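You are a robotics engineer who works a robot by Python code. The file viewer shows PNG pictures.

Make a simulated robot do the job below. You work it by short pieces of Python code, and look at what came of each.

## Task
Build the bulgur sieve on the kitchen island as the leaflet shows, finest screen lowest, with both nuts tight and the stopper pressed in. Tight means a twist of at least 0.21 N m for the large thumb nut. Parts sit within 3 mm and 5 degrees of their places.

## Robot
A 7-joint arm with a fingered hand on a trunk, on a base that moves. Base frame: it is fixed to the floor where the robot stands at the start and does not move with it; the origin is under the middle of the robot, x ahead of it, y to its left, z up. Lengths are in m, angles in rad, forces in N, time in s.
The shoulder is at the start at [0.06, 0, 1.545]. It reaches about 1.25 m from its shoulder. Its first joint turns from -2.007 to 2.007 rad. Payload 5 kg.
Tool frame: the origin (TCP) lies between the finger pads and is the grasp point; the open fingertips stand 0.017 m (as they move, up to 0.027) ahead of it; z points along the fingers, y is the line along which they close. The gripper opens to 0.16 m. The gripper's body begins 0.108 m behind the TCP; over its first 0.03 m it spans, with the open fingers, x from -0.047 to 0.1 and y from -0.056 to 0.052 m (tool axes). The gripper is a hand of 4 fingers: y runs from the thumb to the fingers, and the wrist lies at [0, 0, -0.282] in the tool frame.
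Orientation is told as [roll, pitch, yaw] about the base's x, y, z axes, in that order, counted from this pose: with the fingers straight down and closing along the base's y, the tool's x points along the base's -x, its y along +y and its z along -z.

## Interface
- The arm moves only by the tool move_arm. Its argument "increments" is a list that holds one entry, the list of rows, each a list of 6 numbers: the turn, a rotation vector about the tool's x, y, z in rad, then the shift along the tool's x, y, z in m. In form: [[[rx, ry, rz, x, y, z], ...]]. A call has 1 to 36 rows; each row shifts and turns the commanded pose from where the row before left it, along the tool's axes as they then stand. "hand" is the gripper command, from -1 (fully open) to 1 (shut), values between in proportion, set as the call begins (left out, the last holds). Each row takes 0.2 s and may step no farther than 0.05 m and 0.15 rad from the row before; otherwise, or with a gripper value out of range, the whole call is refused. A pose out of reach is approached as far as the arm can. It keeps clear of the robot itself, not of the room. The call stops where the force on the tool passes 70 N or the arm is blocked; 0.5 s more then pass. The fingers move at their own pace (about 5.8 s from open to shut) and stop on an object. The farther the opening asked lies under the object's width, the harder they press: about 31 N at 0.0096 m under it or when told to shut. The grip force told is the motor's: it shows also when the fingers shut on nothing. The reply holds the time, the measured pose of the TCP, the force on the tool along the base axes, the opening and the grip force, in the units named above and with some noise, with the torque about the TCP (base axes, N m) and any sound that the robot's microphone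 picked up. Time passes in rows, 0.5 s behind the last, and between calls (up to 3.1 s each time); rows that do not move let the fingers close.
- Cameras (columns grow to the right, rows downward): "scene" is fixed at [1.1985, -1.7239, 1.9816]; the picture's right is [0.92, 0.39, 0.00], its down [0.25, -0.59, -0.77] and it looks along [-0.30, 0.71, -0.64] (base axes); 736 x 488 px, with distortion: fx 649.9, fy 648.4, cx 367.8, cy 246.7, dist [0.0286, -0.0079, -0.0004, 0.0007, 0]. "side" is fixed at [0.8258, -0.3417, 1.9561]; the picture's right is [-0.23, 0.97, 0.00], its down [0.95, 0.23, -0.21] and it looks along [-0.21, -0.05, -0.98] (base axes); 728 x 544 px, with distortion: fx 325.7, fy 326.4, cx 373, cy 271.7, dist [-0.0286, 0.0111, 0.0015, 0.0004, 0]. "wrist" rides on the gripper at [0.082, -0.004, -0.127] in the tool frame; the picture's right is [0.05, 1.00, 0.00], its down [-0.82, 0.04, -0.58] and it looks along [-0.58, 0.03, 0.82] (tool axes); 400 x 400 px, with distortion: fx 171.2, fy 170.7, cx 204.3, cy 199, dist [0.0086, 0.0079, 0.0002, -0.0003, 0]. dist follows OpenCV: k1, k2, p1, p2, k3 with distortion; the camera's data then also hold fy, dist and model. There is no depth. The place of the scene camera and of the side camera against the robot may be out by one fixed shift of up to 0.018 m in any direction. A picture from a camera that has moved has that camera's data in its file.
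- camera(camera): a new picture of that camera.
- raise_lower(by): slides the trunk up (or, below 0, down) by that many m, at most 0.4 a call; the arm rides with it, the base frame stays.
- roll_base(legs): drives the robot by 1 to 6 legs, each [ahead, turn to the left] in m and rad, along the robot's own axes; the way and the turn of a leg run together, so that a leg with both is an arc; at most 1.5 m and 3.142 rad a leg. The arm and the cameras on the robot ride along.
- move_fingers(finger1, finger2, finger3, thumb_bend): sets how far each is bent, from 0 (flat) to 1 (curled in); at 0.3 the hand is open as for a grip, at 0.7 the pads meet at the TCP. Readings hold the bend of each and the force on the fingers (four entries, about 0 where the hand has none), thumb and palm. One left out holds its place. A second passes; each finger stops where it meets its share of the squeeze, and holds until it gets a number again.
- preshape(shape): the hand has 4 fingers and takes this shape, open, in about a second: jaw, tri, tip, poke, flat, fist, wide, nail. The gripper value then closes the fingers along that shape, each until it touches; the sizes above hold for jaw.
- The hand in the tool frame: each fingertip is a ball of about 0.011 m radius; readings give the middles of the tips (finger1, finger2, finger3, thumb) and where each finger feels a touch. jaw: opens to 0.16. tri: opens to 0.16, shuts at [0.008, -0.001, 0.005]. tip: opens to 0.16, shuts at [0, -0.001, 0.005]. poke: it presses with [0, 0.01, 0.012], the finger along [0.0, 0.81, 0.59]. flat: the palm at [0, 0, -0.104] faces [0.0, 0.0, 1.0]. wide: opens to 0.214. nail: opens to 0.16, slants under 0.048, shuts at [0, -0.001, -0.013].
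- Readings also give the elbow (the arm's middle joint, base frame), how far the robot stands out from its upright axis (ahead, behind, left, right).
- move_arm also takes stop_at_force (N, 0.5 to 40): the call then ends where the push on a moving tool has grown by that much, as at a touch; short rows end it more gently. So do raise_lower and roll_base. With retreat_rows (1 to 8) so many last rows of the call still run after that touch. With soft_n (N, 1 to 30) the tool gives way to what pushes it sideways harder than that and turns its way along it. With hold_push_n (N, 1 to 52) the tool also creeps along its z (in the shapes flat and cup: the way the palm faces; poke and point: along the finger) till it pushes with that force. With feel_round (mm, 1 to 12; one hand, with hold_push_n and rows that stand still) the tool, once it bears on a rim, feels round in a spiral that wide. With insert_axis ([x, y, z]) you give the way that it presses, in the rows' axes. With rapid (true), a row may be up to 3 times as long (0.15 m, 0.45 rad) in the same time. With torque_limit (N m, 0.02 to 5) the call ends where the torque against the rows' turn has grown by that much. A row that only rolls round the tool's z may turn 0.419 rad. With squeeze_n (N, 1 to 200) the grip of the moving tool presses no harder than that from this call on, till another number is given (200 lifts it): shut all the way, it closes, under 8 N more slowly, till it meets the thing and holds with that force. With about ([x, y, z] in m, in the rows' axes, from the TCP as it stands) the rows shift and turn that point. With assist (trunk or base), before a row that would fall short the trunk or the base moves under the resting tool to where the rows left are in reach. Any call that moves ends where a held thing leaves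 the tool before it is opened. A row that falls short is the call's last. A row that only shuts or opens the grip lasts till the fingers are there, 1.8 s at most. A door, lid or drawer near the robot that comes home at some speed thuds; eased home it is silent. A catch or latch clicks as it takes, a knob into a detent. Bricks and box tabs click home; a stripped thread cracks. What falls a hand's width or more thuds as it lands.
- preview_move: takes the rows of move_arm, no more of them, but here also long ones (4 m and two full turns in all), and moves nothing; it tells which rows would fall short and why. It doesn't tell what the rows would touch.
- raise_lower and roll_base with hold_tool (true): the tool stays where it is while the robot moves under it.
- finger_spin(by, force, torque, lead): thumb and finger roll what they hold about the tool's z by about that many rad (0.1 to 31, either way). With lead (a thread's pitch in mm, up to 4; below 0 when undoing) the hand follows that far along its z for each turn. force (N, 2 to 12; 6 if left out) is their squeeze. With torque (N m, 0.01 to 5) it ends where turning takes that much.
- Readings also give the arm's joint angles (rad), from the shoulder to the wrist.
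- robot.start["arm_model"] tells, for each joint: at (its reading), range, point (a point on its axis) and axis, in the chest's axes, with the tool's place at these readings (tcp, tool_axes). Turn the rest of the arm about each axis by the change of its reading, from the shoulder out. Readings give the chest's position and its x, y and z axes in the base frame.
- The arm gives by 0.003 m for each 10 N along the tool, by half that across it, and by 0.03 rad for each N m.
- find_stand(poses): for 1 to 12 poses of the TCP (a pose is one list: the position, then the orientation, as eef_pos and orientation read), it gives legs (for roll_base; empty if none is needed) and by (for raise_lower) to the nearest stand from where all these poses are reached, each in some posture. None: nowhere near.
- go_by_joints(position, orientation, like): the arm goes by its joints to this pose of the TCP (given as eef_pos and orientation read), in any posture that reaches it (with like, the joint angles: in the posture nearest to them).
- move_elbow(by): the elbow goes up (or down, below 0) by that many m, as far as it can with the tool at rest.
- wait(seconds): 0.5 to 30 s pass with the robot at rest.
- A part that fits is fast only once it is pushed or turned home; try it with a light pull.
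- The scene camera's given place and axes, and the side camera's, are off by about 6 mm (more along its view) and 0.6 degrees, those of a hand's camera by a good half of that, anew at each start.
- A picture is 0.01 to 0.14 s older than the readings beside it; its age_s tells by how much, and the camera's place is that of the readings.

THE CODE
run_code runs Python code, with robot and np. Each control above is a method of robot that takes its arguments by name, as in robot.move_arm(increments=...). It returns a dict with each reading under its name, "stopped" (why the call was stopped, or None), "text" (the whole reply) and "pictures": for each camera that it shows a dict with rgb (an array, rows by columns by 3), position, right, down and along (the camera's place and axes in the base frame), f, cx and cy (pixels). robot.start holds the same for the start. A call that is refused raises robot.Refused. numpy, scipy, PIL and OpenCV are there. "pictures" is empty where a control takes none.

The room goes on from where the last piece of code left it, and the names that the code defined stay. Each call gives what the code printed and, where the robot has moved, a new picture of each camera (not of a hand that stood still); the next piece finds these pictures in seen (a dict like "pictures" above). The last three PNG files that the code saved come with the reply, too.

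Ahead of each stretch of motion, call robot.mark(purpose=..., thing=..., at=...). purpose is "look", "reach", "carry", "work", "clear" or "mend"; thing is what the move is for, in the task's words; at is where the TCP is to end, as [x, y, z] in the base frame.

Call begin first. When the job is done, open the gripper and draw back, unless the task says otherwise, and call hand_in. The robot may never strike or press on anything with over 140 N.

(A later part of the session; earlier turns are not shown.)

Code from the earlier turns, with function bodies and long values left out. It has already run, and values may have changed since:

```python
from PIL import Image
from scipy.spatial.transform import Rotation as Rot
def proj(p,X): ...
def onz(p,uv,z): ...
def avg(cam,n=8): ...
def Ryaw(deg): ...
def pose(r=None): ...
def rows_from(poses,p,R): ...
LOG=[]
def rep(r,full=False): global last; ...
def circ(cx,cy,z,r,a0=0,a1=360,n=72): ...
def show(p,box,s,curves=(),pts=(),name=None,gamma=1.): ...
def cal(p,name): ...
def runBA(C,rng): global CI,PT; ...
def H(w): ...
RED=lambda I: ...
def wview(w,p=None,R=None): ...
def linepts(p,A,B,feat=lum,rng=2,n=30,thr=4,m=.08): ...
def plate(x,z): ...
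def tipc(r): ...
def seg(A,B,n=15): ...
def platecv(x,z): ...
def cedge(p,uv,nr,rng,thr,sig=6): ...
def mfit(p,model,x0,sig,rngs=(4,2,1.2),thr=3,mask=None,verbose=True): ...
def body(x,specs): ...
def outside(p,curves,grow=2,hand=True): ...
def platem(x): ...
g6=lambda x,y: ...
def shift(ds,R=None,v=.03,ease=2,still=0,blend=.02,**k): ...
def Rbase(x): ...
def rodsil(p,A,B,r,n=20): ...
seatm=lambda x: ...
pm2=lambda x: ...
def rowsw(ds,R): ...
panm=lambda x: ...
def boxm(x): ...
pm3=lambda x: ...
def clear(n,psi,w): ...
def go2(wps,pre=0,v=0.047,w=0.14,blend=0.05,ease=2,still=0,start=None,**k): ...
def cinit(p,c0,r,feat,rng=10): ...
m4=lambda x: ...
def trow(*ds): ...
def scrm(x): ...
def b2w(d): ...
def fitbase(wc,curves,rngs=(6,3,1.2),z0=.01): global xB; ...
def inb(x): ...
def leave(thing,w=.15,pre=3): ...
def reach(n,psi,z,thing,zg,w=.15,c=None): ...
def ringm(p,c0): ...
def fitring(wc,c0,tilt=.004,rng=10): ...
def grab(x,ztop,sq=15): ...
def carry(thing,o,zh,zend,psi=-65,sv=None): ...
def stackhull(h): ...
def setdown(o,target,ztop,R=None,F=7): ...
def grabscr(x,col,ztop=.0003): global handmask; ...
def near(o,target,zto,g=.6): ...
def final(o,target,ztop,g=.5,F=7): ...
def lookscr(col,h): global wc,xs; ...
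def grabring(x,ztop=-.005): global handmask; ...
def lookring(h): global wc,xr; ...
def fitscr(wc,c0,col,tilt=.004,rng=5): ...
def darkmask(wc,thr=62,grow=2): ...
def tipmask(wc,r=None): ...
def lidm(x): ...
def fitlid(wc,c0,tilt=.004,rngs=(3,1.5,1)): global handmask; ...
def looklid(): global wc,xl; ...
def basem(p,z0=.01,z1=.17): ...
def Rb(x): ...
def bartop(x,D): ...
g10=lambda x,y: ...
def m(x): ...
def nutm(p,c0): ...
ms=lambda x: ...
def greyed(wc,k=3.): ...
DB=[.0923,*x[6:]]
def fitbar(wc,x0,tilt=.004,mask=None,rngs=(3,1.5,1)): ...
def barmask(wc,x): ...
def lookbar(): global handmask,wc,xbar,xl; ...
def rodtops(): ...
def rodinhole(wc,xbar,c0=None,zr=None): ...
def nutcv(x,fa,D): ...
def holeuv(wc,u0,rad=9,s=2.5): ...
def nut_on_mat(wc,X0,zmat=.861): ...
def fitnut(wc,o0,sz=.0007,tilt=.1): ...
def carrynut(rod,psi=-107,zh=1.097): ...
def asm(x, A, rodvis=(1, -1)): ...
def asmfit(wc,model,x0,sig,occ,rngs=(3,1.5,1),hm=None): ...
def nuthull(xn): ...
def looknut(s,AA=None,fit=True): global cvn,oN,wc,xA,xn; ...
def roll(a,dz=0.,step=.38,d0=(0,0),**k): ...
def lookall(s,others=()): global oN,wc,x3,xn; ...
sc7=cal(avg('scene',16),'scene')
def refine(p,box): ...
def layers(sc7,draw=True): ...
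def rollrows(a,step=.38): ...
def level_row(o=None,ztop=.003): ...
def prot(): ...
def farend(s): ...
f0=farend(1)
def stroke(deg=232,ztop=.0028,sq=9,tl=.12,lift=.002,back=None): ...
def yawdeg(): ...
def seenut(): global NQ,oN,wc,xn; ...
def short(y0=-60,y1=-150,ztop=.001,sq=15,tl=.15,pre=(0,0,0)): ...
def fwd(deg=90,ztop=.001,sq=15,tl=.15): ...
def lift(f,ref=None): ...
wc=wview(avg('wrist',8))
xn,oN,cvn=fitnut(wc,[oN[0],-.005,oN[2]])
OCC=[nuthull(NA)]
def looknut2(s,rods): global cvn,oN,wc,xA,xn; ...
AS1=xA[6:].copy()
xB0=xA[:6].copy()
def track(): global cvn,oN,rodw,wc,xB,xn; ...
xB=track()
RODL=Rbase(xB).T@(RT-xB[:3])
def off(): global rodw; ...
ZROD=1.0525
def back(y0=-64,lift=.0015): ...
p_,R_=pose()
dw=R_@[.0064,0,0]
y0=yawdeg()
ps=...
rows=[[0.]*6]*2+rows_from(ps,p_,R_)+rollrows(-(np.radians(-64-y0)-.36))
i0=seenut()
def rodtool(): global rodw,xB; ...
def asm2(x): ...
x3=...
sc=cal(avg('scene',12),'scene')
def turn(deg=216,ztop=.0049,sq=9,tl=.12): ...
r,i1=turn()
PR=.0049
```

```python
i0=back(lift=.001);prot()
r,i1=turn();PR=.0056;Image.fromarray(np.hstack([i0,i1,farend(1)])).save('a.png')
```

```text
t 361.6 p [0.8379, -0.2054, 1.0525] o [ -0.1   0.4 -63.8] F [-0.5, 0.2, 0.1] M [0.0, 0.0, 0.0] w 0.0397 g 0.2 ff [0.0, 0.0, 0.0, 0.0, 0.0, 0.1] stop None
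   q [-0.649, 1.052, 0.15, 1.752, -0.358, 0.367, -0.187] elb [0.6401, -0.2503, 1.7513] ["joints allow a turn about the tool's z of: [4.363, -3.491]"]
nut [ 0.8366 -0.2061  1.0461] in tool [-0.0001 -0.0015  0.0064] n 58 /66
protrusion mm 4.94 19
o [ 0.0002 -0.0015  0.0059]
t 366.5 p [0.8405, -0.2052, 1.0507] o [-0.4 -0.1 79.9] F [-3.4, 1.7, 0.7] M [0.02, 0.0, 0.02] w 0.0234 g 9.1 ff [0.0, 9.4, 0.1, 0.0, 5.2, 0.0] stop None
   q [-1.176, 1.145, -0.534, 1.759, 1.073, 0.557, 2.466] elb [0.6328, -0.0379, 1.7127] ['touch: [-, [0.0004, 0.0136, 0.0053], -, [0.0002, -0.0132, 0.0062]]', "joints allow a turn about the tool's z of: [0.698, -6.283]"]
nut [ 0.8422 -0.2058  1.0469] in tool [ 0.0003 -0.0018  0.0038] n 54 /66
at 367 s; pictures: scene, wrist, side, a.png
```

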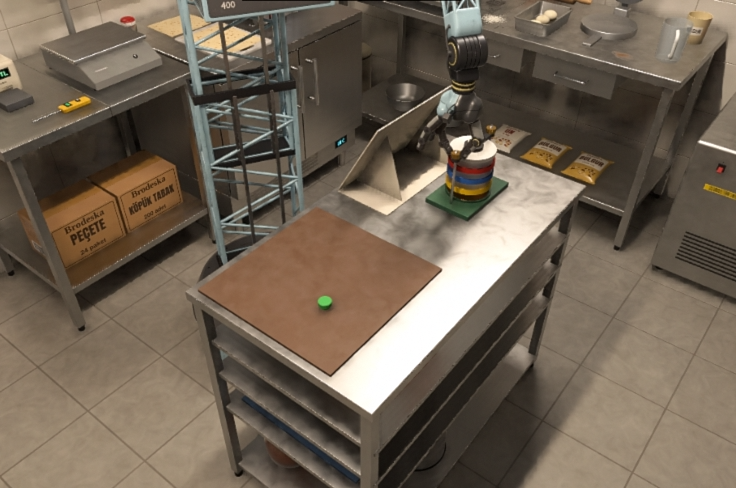

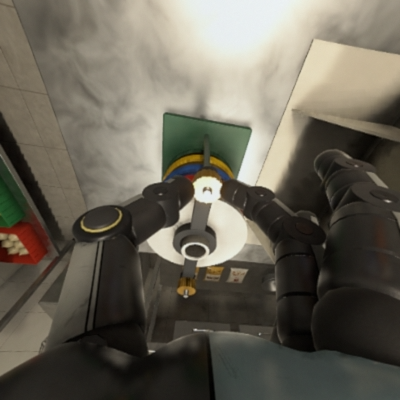

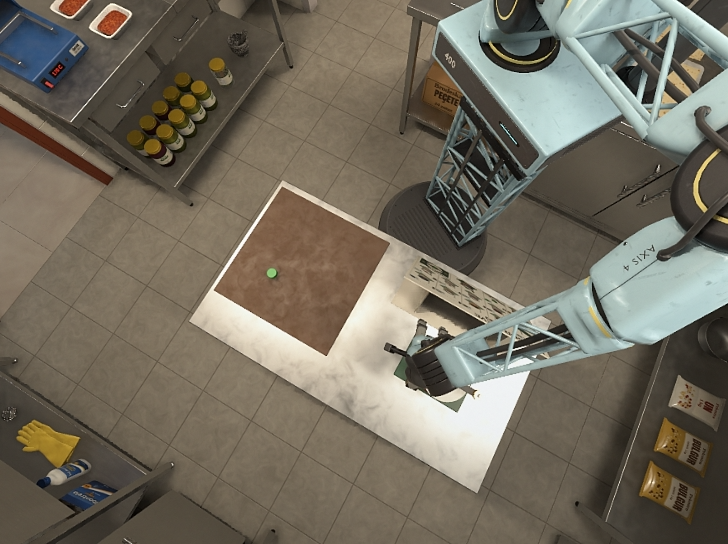

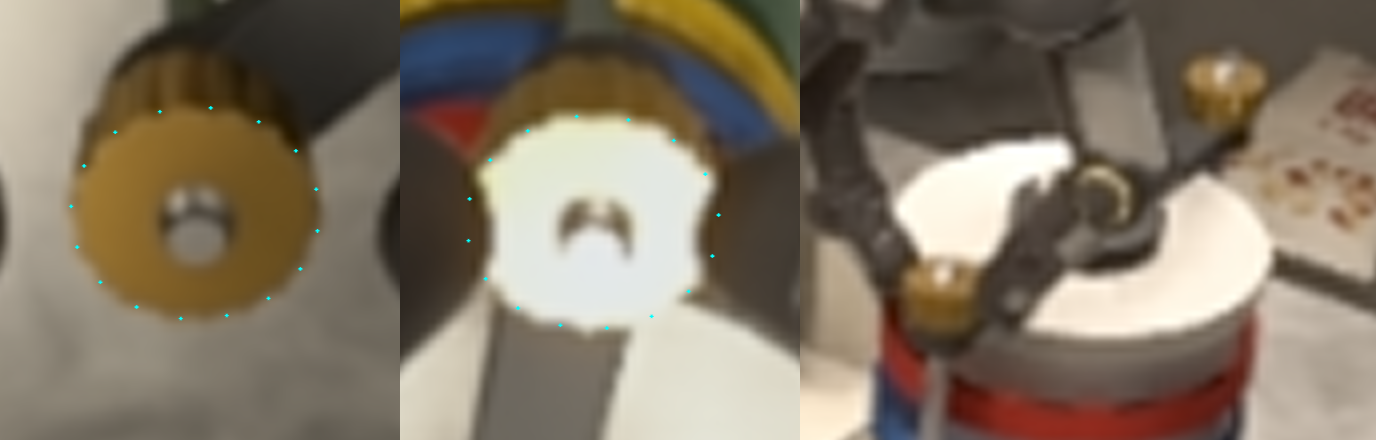

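```python
NW=np.array([.838,-.2062])
i0=back(lift=.001);prot()
r,i1=turn();PR=.0064;Image.fromarray(np.hstack([i0,i1,farend(1)])).save('a.png')
```

```text
t 371.6 p [0.8385, -0.2068, 1.0546] o [  0.3  -0.4 -63.3] F [-0.1, 1.0, -0.1] M [-0.07, -0.04, 0.0] w 0.0392 g 0.0 ff [0.1, 0.0, 0.1, 0.0, 0.1, 0.1] stop None
   q [-0.663, 1.049, 0.136, 1.761, -0.358, 0.347, -0.19] elb [0.6391, -0.2424, 1.7515] ["joints allow a turn about the tool's z of: [4.363, -3.491]"]
nut [ 0.8371 -0.2071  1.0474] in tool [ 0.0004 -0.0014  0.0072] n 58 /66
protrusion mm 5.44 20
o [ 0.0003 -0.0014  0.0074]
t 375.5 p [0.8399, -0.2051, 1.0514] o [ 0.  -0.1 80. ] F [-1.4, 2.2, -0.5] M [0.01, 0.07, 0.03] w 0.0222 g 9.0 ff [0.0, 8.1, 0.0, 0.1, 6.6, 0.0] stop None
   q [-1.173, 1.15, -0.534, 1.749, 1.059, 0.565, 2.478] elb [0.6362, -0.0355, 1.7127] ['touch: [-, [0.0007, 0.0141, 0.007], -, [-0.0002, -0.0135, 0.005]]', "joints allow a turn about the tool's z of: [0.698, -6.283]"]
nut [ 0.8412 -0.2046  1.0477] in tool [-0.0007 -0.0012  0.0037] n 56 /66
at 376 s; pictures: scene, wrist, side, a.png
```

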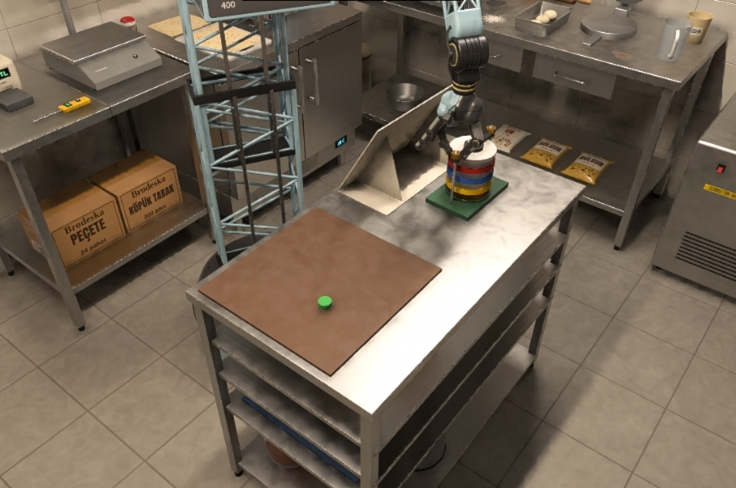

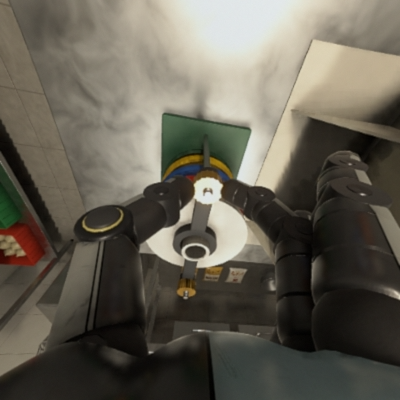

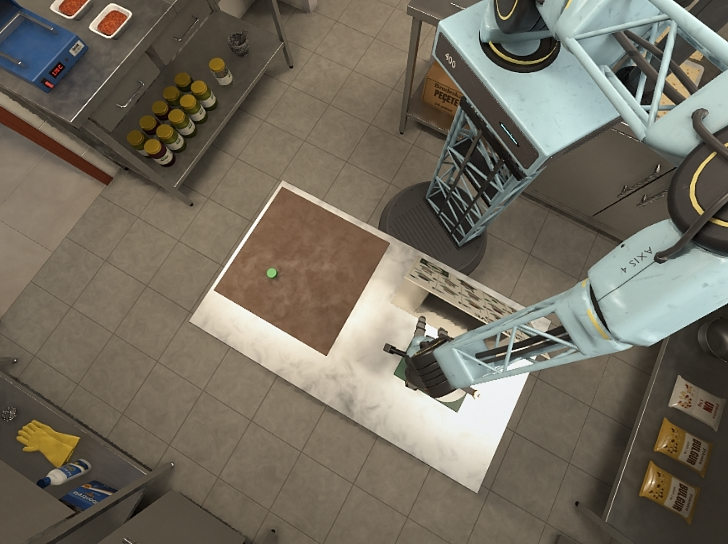

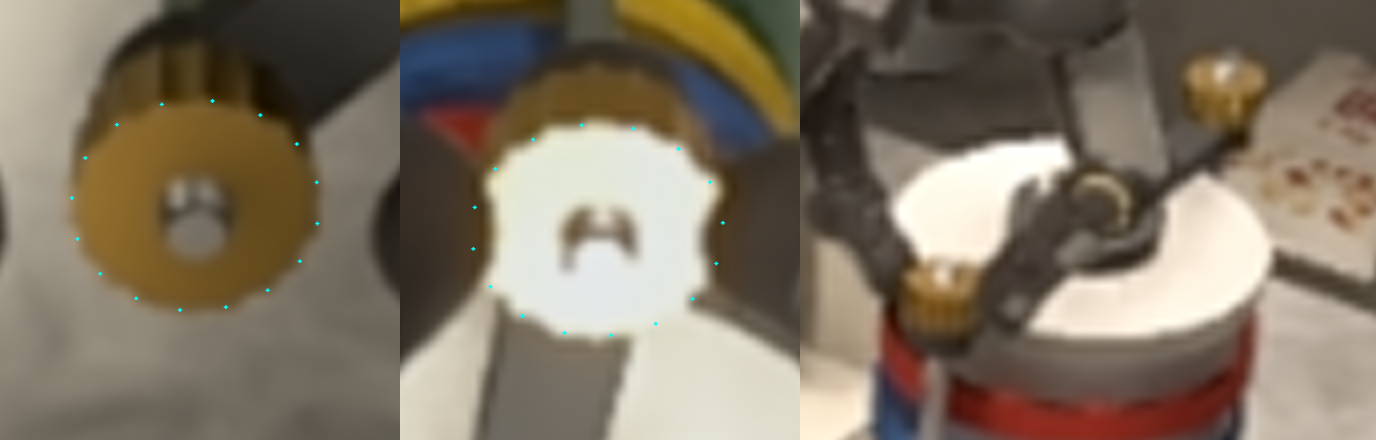

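```python
PR=.0062
i0=back(lift=.0005);prot()
r,i1=turn();PR=.007;Image.fromarray(np.hstack([i0,i1,farend(1)])).save('a.png')
```

```text
t 379.9 p [0.8391, -0.2042, 1.0507] o [ -0.3   0.2 -63.3] F [-0.5, 0.0, -0.2] M [-0.01, 0.0, -0.01] w 0.0402 g 0.0 ff [0.0, 0.0, 0.0, 0.1, 0.1, 0.1] stop None
   q [-0.661, 1.052, 0.136, 1.752, -0.335, 0.363, -0.211] elb [0.6433, -0.244, 1.7503] ["joints allow a turn about the tool's z of: [4.363, -3.491]"]
nut [ 0.8381 -0.2056  1.0446] in tool [-0.0008 -0.0015  0.0061] n 58 /66
protrusion mm 6.63 20
o [-0.0004 -0.0016  0.0055]
t 384.7 p [0.8395, -0.2038, 1.0502] o [-0.3 -0.2 80.3] F [-2.4, 4.2, 0.8] M [0.04, 0.0, 0.04] w 0.0239 g 9.4 ff [0.0, 8.5, 0.0, 0.0, 6.1, 0.1] stop None
   q [-1.175, 1.145, -0.532, 1.758, 1.07, 0.557, 2.461] elb [0.6339, -0.0343, 1.7111] ['touch: [-, [0.0004, 0.0132, 0.0058], -, [0.0009, -0.0136, 0.0058]]', "joints allow a turn about the tool's z of: [0.698, -6.283]"]
nut [ 0.841  -0.2047  1.0456] in tool [ 0.0006 -0.0016  0.0046] n 54 /66
at 385 s; pictures: scene, wrist, side, a.png
```

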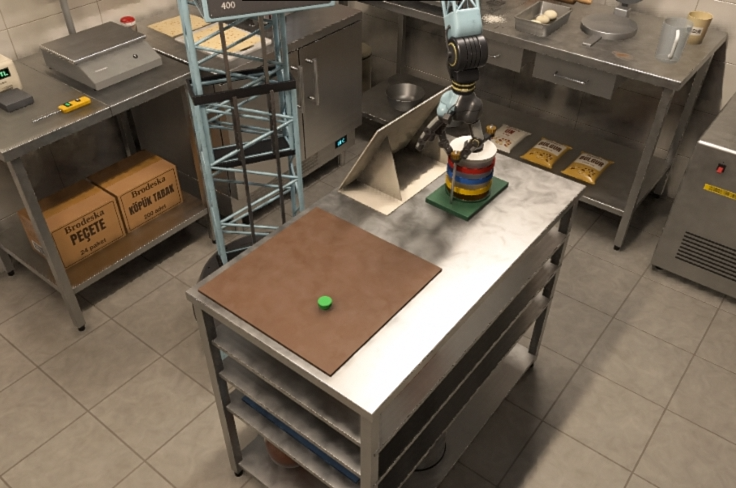

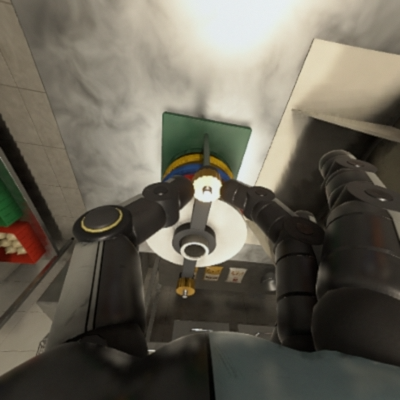

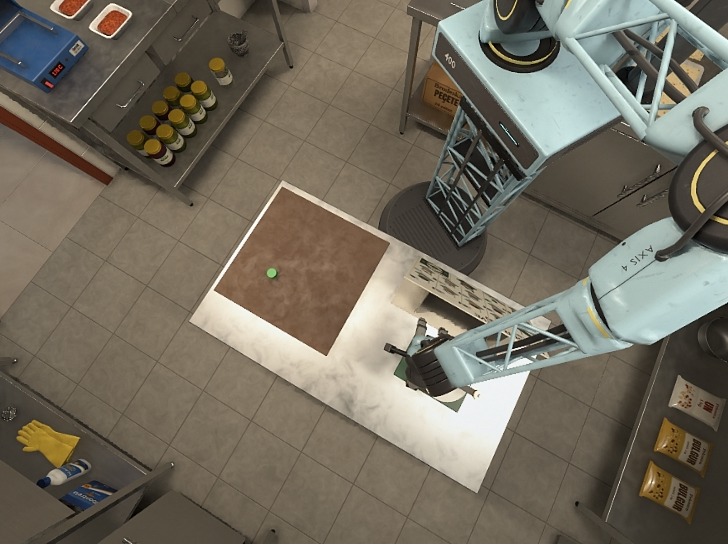

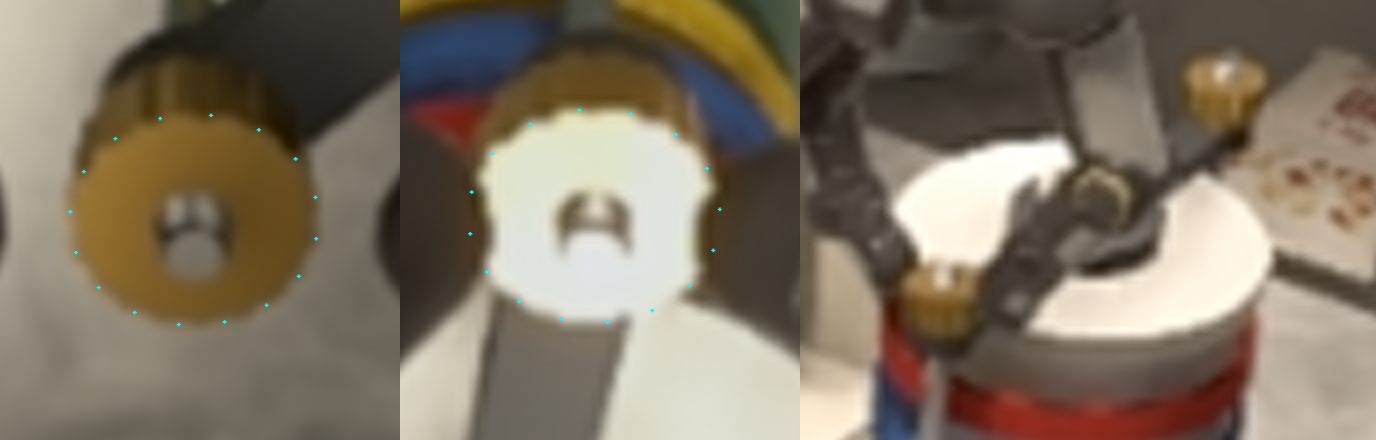

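```python
PR=.0071
i0=back(lift=.0005);prot()
r,i1=turn(sq=11,ztop=.0047);PR=.0078;Image.fromarray(np.hstack([i0,i1,farend(1)])).save('a.png')
```

```text
t 389.9 p [0.8383, -0.205, 1.0495] o [  0.2  -0.3 -63.7] F [0.1, 0.4, 0.4] M [-0.01, 0.0, 0.03] w 0.0402 g 0.1 ff [0.0, 0.0, 0.0, 0.1, 0.1, 0.0] stop None
   q [-0.665, 1.052, 0.134, 1.758, -0.351, 0.353, -0.187] elb [0.643, -0.2417, 1.7511] ["joints allow a turn about the tool's z of: [4.363, -3.491]"]
nut [ 0.8377 -0.206   1.0436] in tool [-0.0006 -0.001   0.0059] n 56 /66
protrusion mm 7.02 20
o [-0.0002 -0.001   0.0053]
t 393.9 p [0.8411, -0.2069, 1.0502] o [ 0.1 -0.5 80. ] F [-5.0, -1.9, 0.5] M [0.03, 0.01, 0.11] w 0.0229 g 11.0 ff [0.0, 12.3, 0.0, 0.0, 7.5, 0.0] stop None
   q [-1.164, 1.147, -0.527, 1.749, 1.058, 0.565, 2.471] elb [0.6355, -0.0399, 1.7131] ['touch: [-, [-0.0022, 0.015, 0.007], -, [-0.0007, -0.013, 0.007]]', "joints allow a turn about the tool's z of: [0.698, -6.283]"]
nut [ 0.8422 -0.2054  1.0455] in tool [-0.0016 -0.0009  0.0048] n 53 /66
at 394 s; pictures: scene, wrist, side, a.png
```

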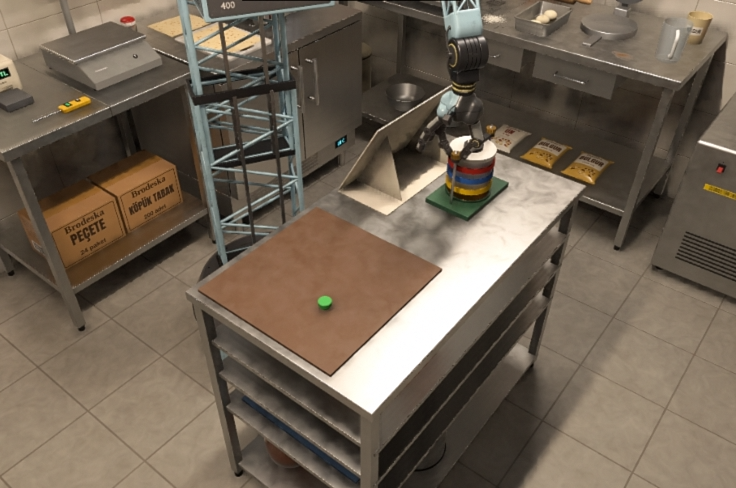

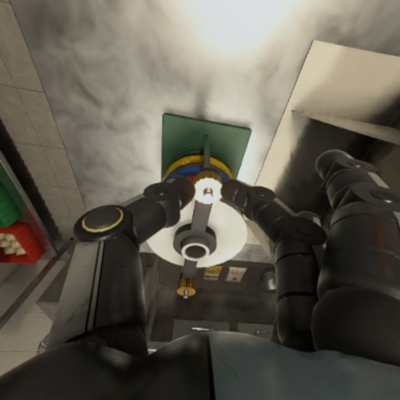

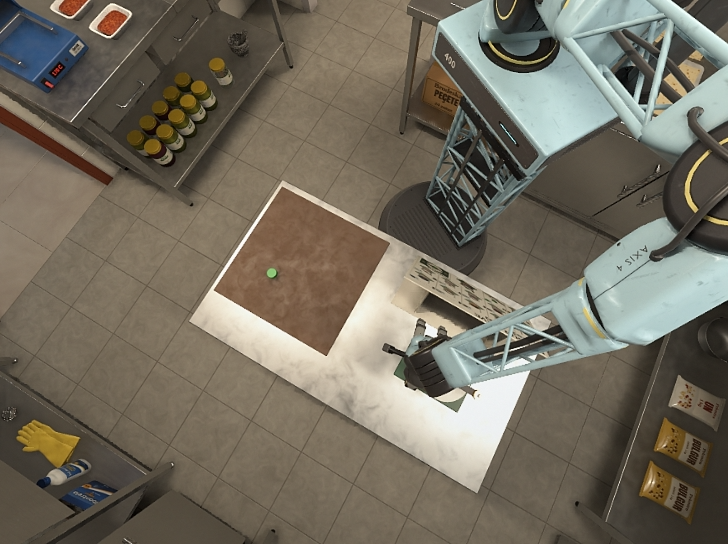

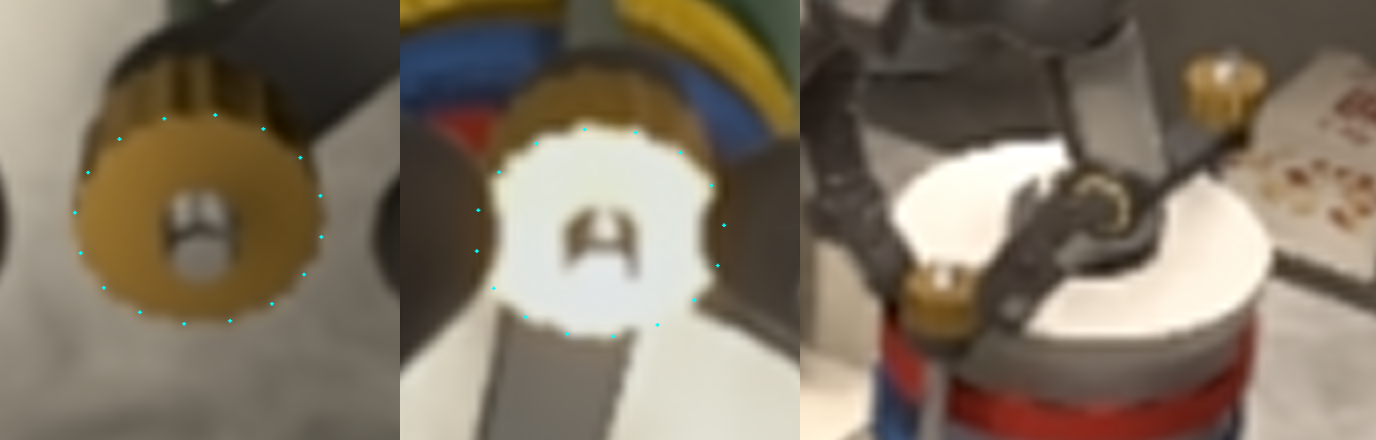

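```python
i0=back(y0=-68,lift=.0005);prot()
def tight(deg=80,ztop=.002,sq=22,tl=.24,step=.1):
    p_,R_=pose();X=onz(wc,proj(wc,xn[:3]),(ZROD-PR+2*xn[2])/3)[0];o=R_.T@(X-p_);print('o',o);assert np.abs(o[:2]-[0,-.0015]).max()<.0035 and NQ>35
    lr=level_row(o,ztop);h=[v/2 for v in lr]
    r=rep(robot.move_arm(increments=[[h,h]+[[0.]*6]*5+rollrows(np.radians(deg),step)+[[0.]*6]*2],hand=1,squeeze_n=sq,torque_limit=tl))
    return r,seenut()
r,i1=tight();Image.fromarray(np.hstack([i0,i1,farend(1)])).save('a.png')
```

```text
t 398.5 p [0.8409, -0.2064, 1.0506] o [ -0.2   0.6 -67.6] F [0.7, -0.1, 0.2] M [0.0, 0.01, 0.01] w 0.04 g 0.0 ff [0.0, 0.0, 0.0, 0.1, 0.0, 0.1] stop None
   q [-0.654, 1.054, 0.141, 1.747, -0.332, 0.37, -0.145] elb [0.6423, -0.2463, 1.7529] ["joints allow a turn about the tool's z of: [4.363, -3.491]"]
nut [ 0.8388 -0.2055  1.0437] in tool [ 0.0016 -0.0016  0.0069] n 57 /66
protrusion mm 7.77 20
o [ 0.0018 -0.0016  0.0066]
t 403.5 p [0.8387, -0.2054, 1.0452] o [   0.1    0.1 -147.5] F [-2.4, 1.7, 0.7] M [-0.03, -0.01, 0.28] w 0.022 g 21.7 ff [0.1, 19.7, 0.0, 0.0, 22.9, 0.1] stop None
   q [-0.848, 1.059, -0.103, 1.751, 0.269, 0.344, 0.759] elb [0.6465, -0.1673, 1.7488] ['mean force: [-2.53, 1.83, -0.37]', 'touch: [-, [-0.001, 0.0129, 0.0059], -, [0.0006, -0.0144, 0.0034]]', "joints allow a turn about the tool's z of: [2.967, -4.887]"]
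nut [ 0.8369 -0.204   1.0428] in tool [-0.0008 -0.0022  0.0024] n 48 /66
at 404 s; pictures: scene, wrist, side, a.png
```

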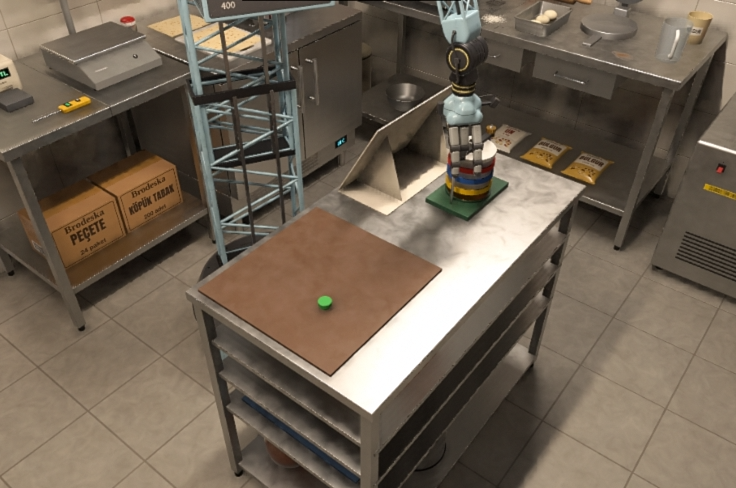

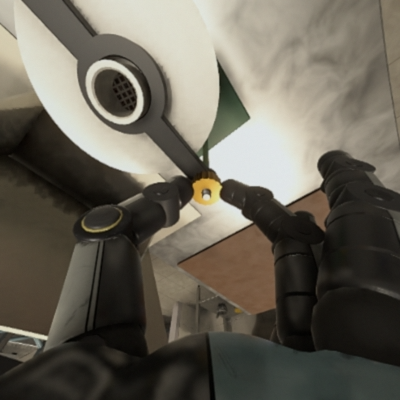

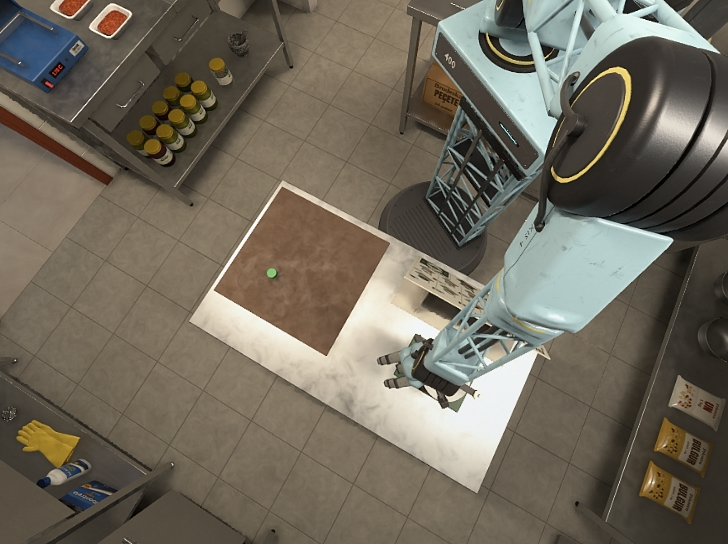

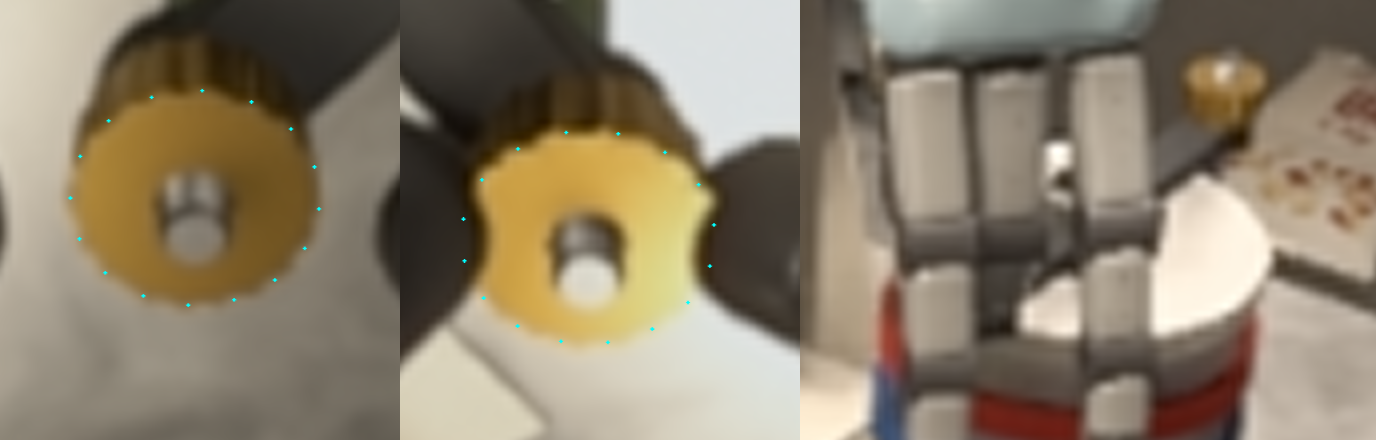

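```python
rr=[robot.camera(camera='wrist') for _ in range(12)]
print(rr[0].keys());print(rr[0]['text'][:600])
if 'moment' in rr[0]:
    M=np.array([x['moment'] for x in rr]);print(M[:,2],M.mean(0))
print([ (l['clock'],l['moment'][2]) for l in LOG[-25:] if l['grasp_force']<1])
prot()
```

```text
dict_keys(['stopped', 'text', 'taken', 'pictures'])
taken
[(316.0, -0.03), (317.8, -0.04), (318.4, 0.02), (343.6, 0.0), (352.3, -0.04), (361.6, 0.0), (371.6, 0.0), (379.9, -0.01), (389.9, 0.03), (398.5, 0.01)]
protrusion mm 7.84 20
at 404 s; pictures: none, as the robot has not moved
```

```python
r=rep(robot.move_arm(increments=[[[0,0,.035,0,0,0]]*3]))
i2=seenut();prot();Image.fromarray(np.hstack([i1,i2,farend(1)])).save('a.png')
```

```text
t 405.0 p [0.8386, -0.2051, 1.0455] o [   0.2    0.1 -153.3] F [-0.8, -0.8, -3.4] M [-0.04, -0.03, 0.27] w 0.0219 g 21.6 ff [0.1, 20.2, 0.1, 0.0, 20.5, 0.0] stop None
   q [-0.864, 1.059, -0.122, 1.752, 0.311, 0.346, 0.827] elb [0.647, -0.1633, 1.7489] ['touch: [-, [-0.0013, 0.0134, 0.0056], -, [0.0005, -0.0138, 0.0034]]', "joints allow a turn about the tool's z of: [2.793, -5.061]"]
nut [ 0.8368 -0.2038  1.0426] in tool [-0.001  -0.002   0.0029] n 48 /66
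protrusion mm 7.95 20
at 405 s; pictures: scene, wrist, side, a.png
```

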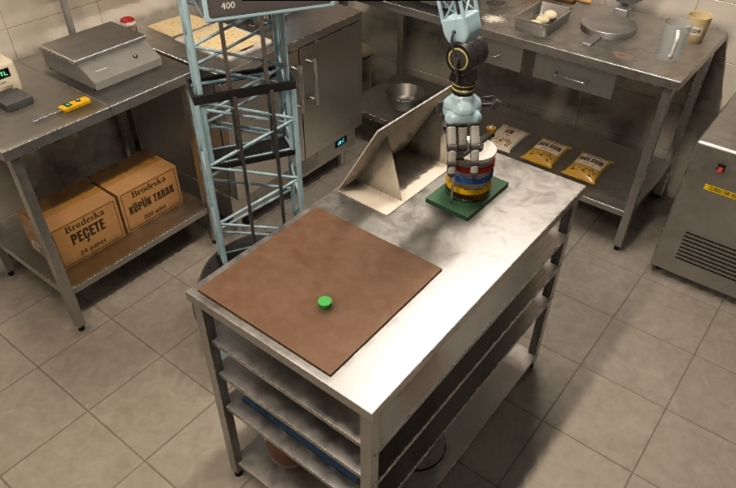

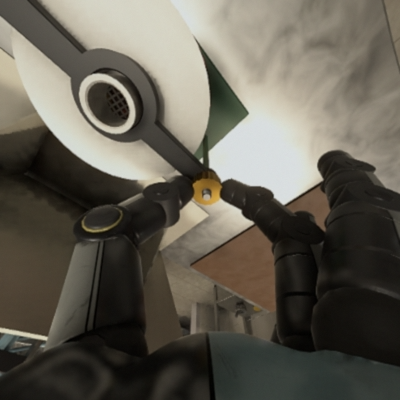

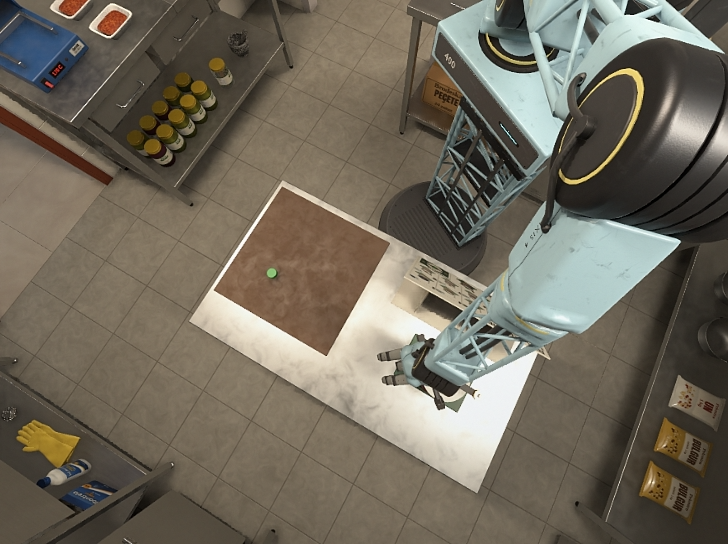

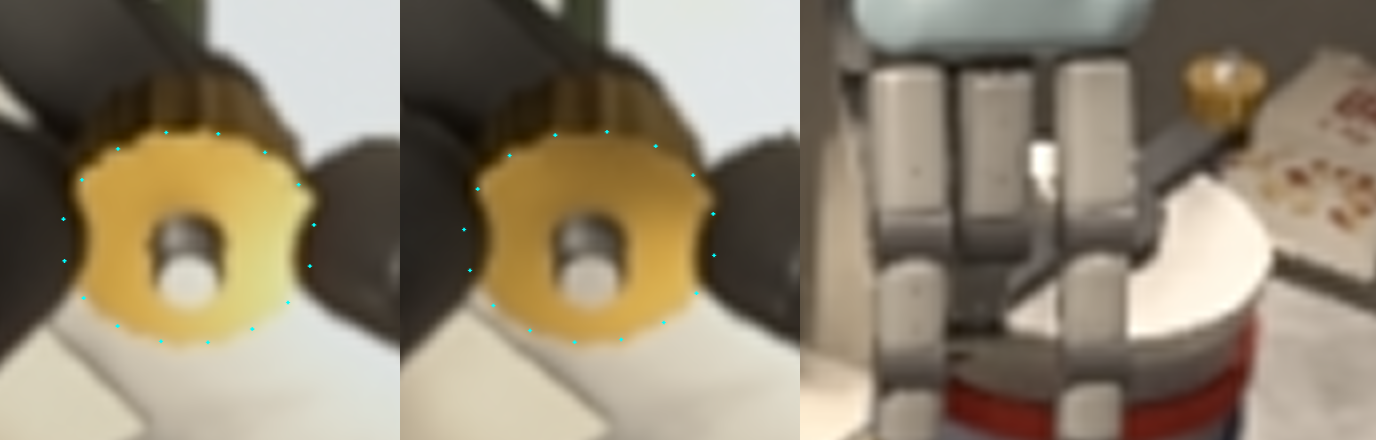

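```python
PR=.008
r=rep(robot.move_arm(increments=[[[0,0,-.03,0,0,0],[0.]*6,[0.]*6]+rollrows(-np.radians(52))],hand=H(.038)))
i0=seenut();prot()
r,i1=tight(deg=42,sq=26,tl=.36,step=.07);prot();Image.fromarray(np.hstack([i0,i1,farend(1)])).save('a.png')
```

```text
t 406.9 p [0.8396, -0.2042, 1.0481] o [   0.5   -0.1 -100.2] F [0.6, 0.3, -0.7] M [0.0, -0.01, -0.04] w 0.0398 g 0.2 ff [0.1, 0.0, 0.0, 0.0, 0.1, 0.0] stop None
   q [-0.747, 1.051, 0.03, 1.754, -0.087, 0.328, 0.234] elb [0.6456, -0.2097, 1.7513] ["joints allow a turn about the tool's z of: [3.84, -4.014]"]
nut [ 0.837  -0.2041  1.0442] in tool [-0.0003 -0.0026  0.0039] n 39 /66
protrusion mm 7.81 13
o [-0.0003 -0.0027  0.0038]
t 411.4 p [0.8372, -0.2053, 1.0451] o [   0.1    0.  -141.7] F [1.2, 1.0, 0.3] M [-0.05, -0.04, 0.31] w 0.0234 g 26.4 ff [0.1, 24.5, 0.0, 0.0, 24.0, 0.0] stop None
   q [-0.836, 1.059, -0.086, 1.751, 0.227, 0.34, 0.693] elb [0.6457, -0.1744, 1.7475] ['mean force: [1.0, 0.75, 0.12]', 'touch: [-, [-0.0012, 0.014, 0.0054], -, [0.0012, -0.0126, 0.0034]]', "joints allow a turn about the tool's z of: [2.967, -4.887]"]
nut [ 0.8362 -0.2042  1.044 ] in tool [-0.0001 -0.0015  0.0011] n 47 /66
protrusion mm 7.94 20
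at 411 s; pictures: scene, wrist, side, a.png
```

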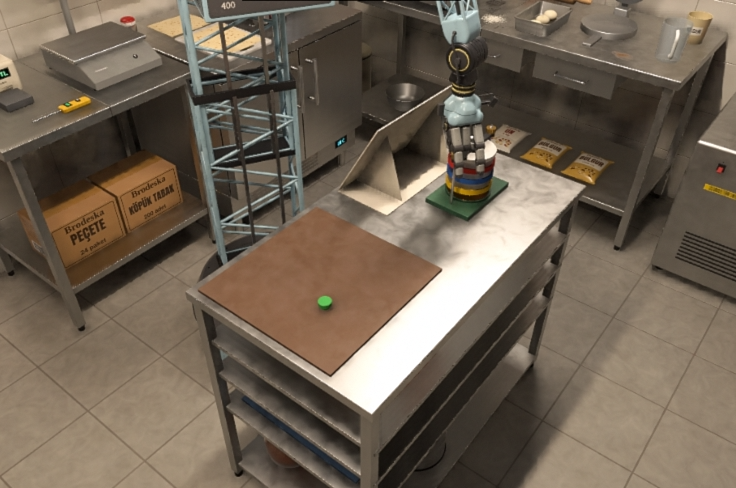

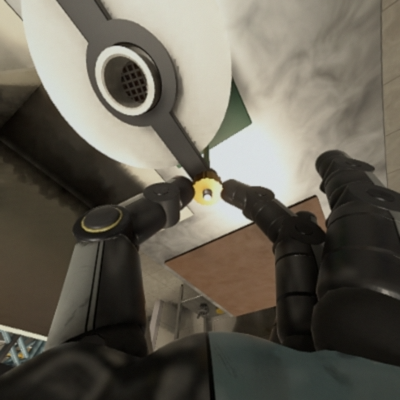

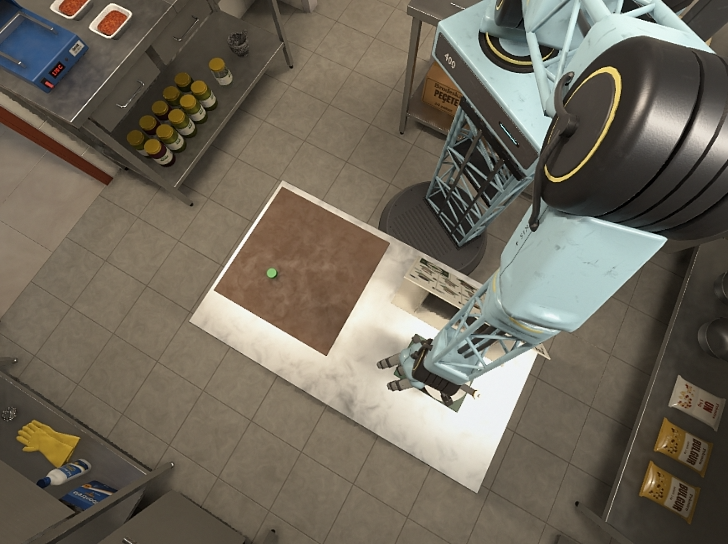

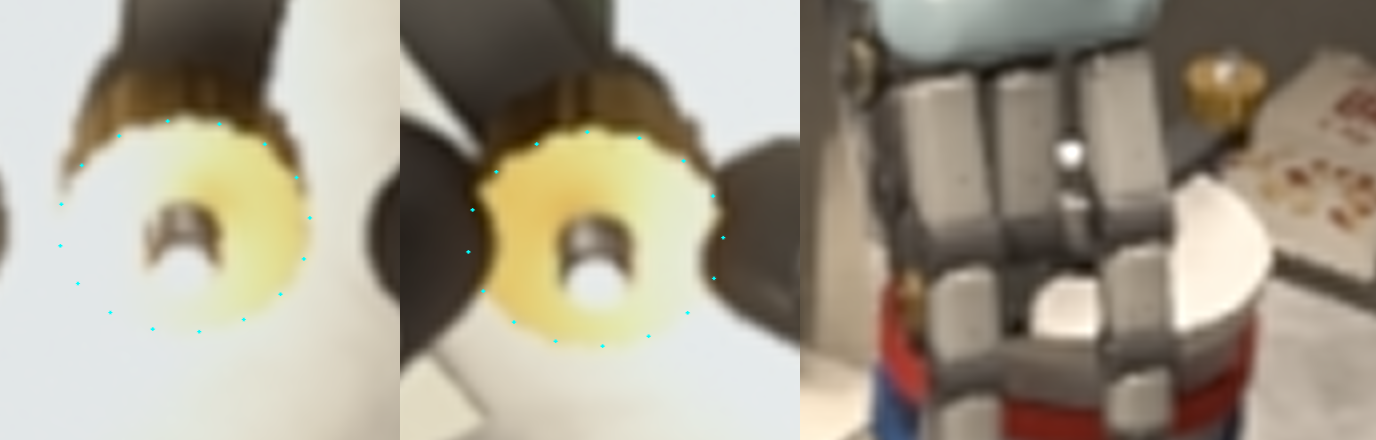

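```python
for l in LOG:
    if 195<l['clock']<310: print(l['clock'],l['eef_pos'],round(np.degrees(l['orientation'][2])),'F',l['force'],'Mz',l['moment'][2],'g',l['grasp_force'],(l['stopped'] or '')[:50],[s[:150] for s in l['text'].split('\n') if 'sound' in s or 'rolled' in s or 'heard' in s])
```

```text
195.3 [0.52, -0.6963, 0.8801] -130 F [0.3, 0.1, 0.4] Mz -0.02 g 0.0 stopped in row 6: the force on the tool changed by []
197.4 [0.5206, -0.6964, 0.8776] -130 F [0.1, -0.5, 2.6] Mz 0.01 g 7.6  []
198.8 [0.5216, -0.6962, 0.9081] -130 F [0.1, 0.4, -1.1] Mz 0.01 g 8.1  []
204.5 [0.8928, -0.0288, 1.0958] -107 F [-0.8, 0.4, -0.5] Mz 0.0 g 8.2  []
205.4 [0.8907, -0.0288, 1.0741] -107 F [-0.7, 0.5, -0.6] Mz -0.02 g 8.0  []
206.0 [0.893, -0.0273, 1.0717] -107 F [0.0, -0.1, -0.2] Mz 0.0 g 8.0  []
208.4 [0.894, -0.0282, 1.0628] -107 F [-1.5, 0.0, -0.6] Mz -0.01 g 8.3  []
211.2 [0.8923, -0.0287, 1.0529] -107 F [2.7, -2.7, -1.7] Mz 0.0 g 8.2 stopped in row 11: the force on the tool changed b []
237.1 [0.8924, -0.0286, 1.0527] 133 F [-0.5, 0.2, 0.0] Mz -0.03 g 0.1  ['fingers rolled: 6.283']
238.4 [0.8926, -0.0283, 1.0524] 133 F [-0.2, -0.1, 0.5] Mz 0.0 g 0.1  []
239.5 [0.8926, -0.0283, 1.0524] 133 F [0.4, -0.2, -0.5] Mz -0.03 g 0.1  []
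241.4 [0.8903, -0.0267, 1.0541] -107 F [-0.5, 0.5, 1.0] Mz 0.01 g 0.1  []
244.2 [0.8924, -0.0278, 1.0543] 83 F [0.2, -0.4, 0.6] Mz -0.02 g 0.1  []
250.7 [0.892, -0.0298, 1.0526] -150 F [-2.1, -1.2, 1.9] Mz 0.04 g 9.1  []
255.0 [0.8926, -0.0302, 1.0498] 83 F [-0.7, 0.0, -0.6] Mz 0.0 g 0.0  []
260.5 [0.8917, -0.0297, 1.0518] -150 F [-1.3, -1.8, 2.1] Mz 0.03 g 9.0  []
265.0 [0.8925, -0.0273, 1.0515] 82 F [-0.8, 0.3, 0.2] Mz 0.02 g 0.1  []
271.1 [0.8937, -0.0281, 1.0506] -150 F [-0.6, 3.5, 2.7] Mz 0.03 g 8.5  []
276.4 [0.893, -0.0299, 1.0504] 82 F [-0.4, 0.3, 0.3] Mz -0.01 g 0.1  []
281.7 [0.8907, -0.0274, 1.0471] -150 F [-1.8, -3.0, 1.9] Mz 0.01 g 9.5  []
286.4 [0.8922, -0.0273, 1.0501] 82 F [-0.2, 0.0, 0.1] Mz -0.06 g 0.0  []
291.9 [0.8918, -0.0292, 1.0476] -150 F [-2.5, 2.2, 1.1] Mz 0.05 g 9.1  []
295.0 [0.8927, -0.028, 1.0481] -60 F [0.7, -0.5, -0.1] Mz 0.0 g 0.1  []
299.1 [0.8962, -0.0303, 1.0437] -150 F [-2.8, -8.8, 0.3] Mz 0.05 g 14.8  []
301.6 [0.8917, -0.025, 1.0448] -60 F [0.1, -0.3, 0.5] Mz -0.01 g 0.0  []
305.3 [0.8908, -0.0292, 1.0451] -150 F [-0.9, -1.4, -0.1] Mz 0.07 g 15.0  []
307.3 [0.8918, -0.0301, 1.0454] -58 F [2.2, -0.8, 0.3] Mz -0.01 g 15.2  []
309.2 [0.8907, -0.0303, 1.0437] -58 F [-0.3, -0.2, 0.6] Mz -0.02 g 0.2  []
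at 411 s; pictures: none, as the robot has not moved
```

```python
NB=np.r_[.8365,-.2045,1.0445,0,0]
r=leave('second thumb nut',w=.042,pre=2)
p_,R_=pose();NW=np.array([.8912,-.0288]);PR=.0082;Rg=Ryaw(-68);t=np.r_[NW,0]-Rg@[.0003,-.0015,0]
robot.mark(purpose='reach',thing='first thumb nut',at=[float(t[0]),float(t[1]),1.046])
r=go2([([p_[0],p_[1],1.09],Ryaw(-135)),([t[0],t[1],1.09],Rg),([t[0],t[1],1.057],Rg)],v=.03,ease=3,blend=.015)
i0=seenut();prot();f=farend(1);lift(f);Image.fromarray(np.hstack([i0,f])).save('a.png')
```

```text
t 413.7 p [0.8376, -0.2044, 1.0463] o [  -0.1   -0.1 -142.2] F [0.1, -0.1, 0.2] M [0.02, -0.01, 0.02] w 0.0437 g 0.1 ff [0.0, 0.0, 0.0, 0.0, 0.0, 0.0] stop None
   q [-0.838, 1.059, -0.087, 1.751, 0.23, 0.344, 0.698] elb [0.6457, -0.1744, 1.7475] ['mean force: [0.21, 0.07, -0.3]', "joints allow a turn about the tool's z of: [2.967, -4.887]"]
t 417.0 p [0.8927, -0.0302, 1.0536] o [ -0.1   0.3 -68. ] F [0.3, -0.4, -0.1] M [0.03, -0.04, -0.03] w 0.0434 g 0.0 ff [0.1, 0.0, 0.1, 0.1, 0.0, 0.1] stop None
   q [-0.923, 1.117, 0.131, 1.539, -0.236, 0.503, 0.014] elb [0.655, -0.1258, 1.7195] ["joints allow a turn about the tool's z of: [3.84, -3.665]"]
nut [ 0.8892 -0.0287  1.0436] in tool [ 0.0027 -0.0027  0.01  ] n 63 /66
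protrusion mm 8.18 20
lift mm: bar arm, lid front [np.float64(1.2), np.float64(-1.2)]
at 417 s; pictures: scene, wrist, side, a.png
```

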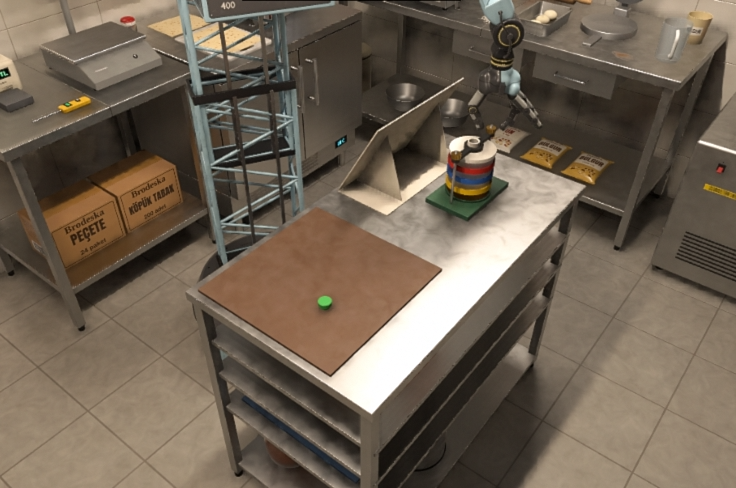

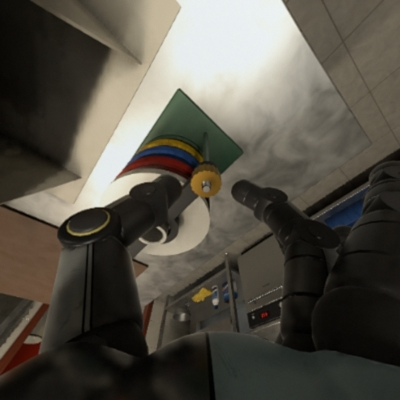

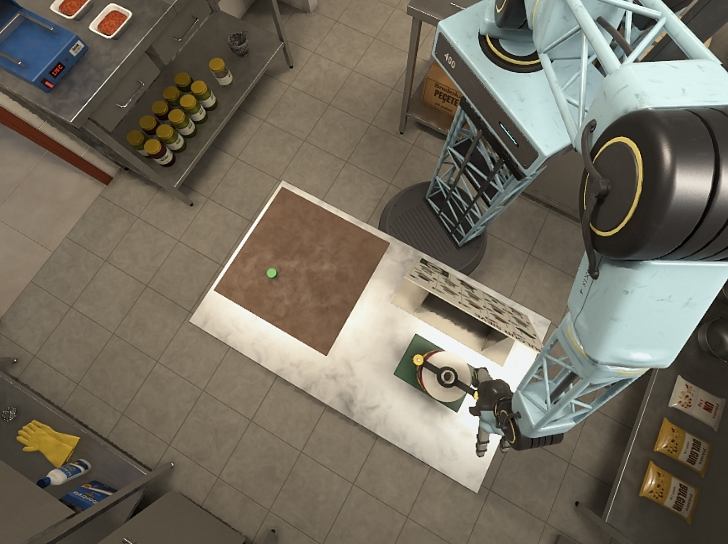

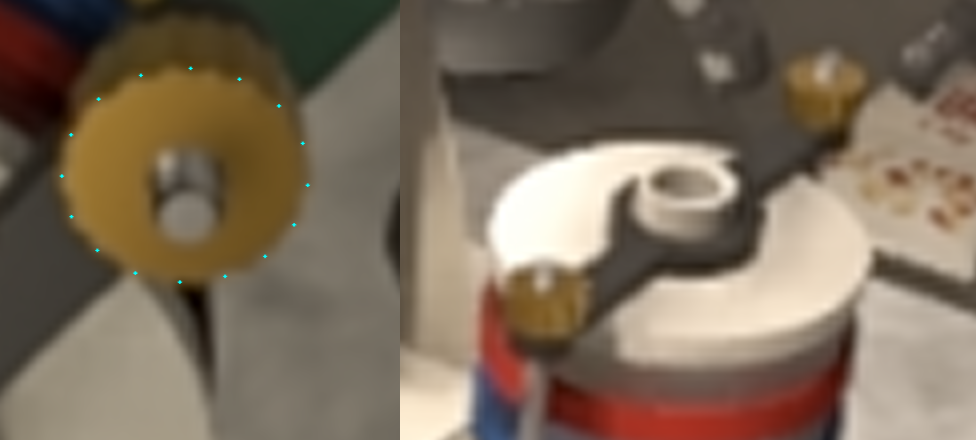

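```python
sc=cal(avg('scene',16),'scene')
Image.fromarray(np.hstack([show(s_,(420,118,512,222),7,gamma=.8) for s_ in (sc7,sc)])).save('a.png')
Image.fromarray(np.hstack([f0,f])).save('b.png')
print('before');_=layers(sc7);print('now');_=layers(sc)
sd=cal(avg('side',16),'side');show(sd,(385,325,495,420),9,name='c.png');
```

```text
before
yel v, dh (mm) [ 2.3  2.3 -3.8]
blue v, dh (mm) [ 1.9  2.2 -2.5]
red v, dh (mm) [ 1.7  0.9 -1.8]
lid v, dh (mm) [ 2.2 -1.8 -0.4]
now
yel v, dh (mm) [ 2.2  2.1 -4.1]
blue v, dh (mm) [ 1.1  1.  -1.9]
red v, dh (mm) [ 1.4  0.3 -2.6]
lid v, dh (mm) [ 1.4 -2.9 -0.5]
at 417 s; pictures: a.png, b.png, c.png
```

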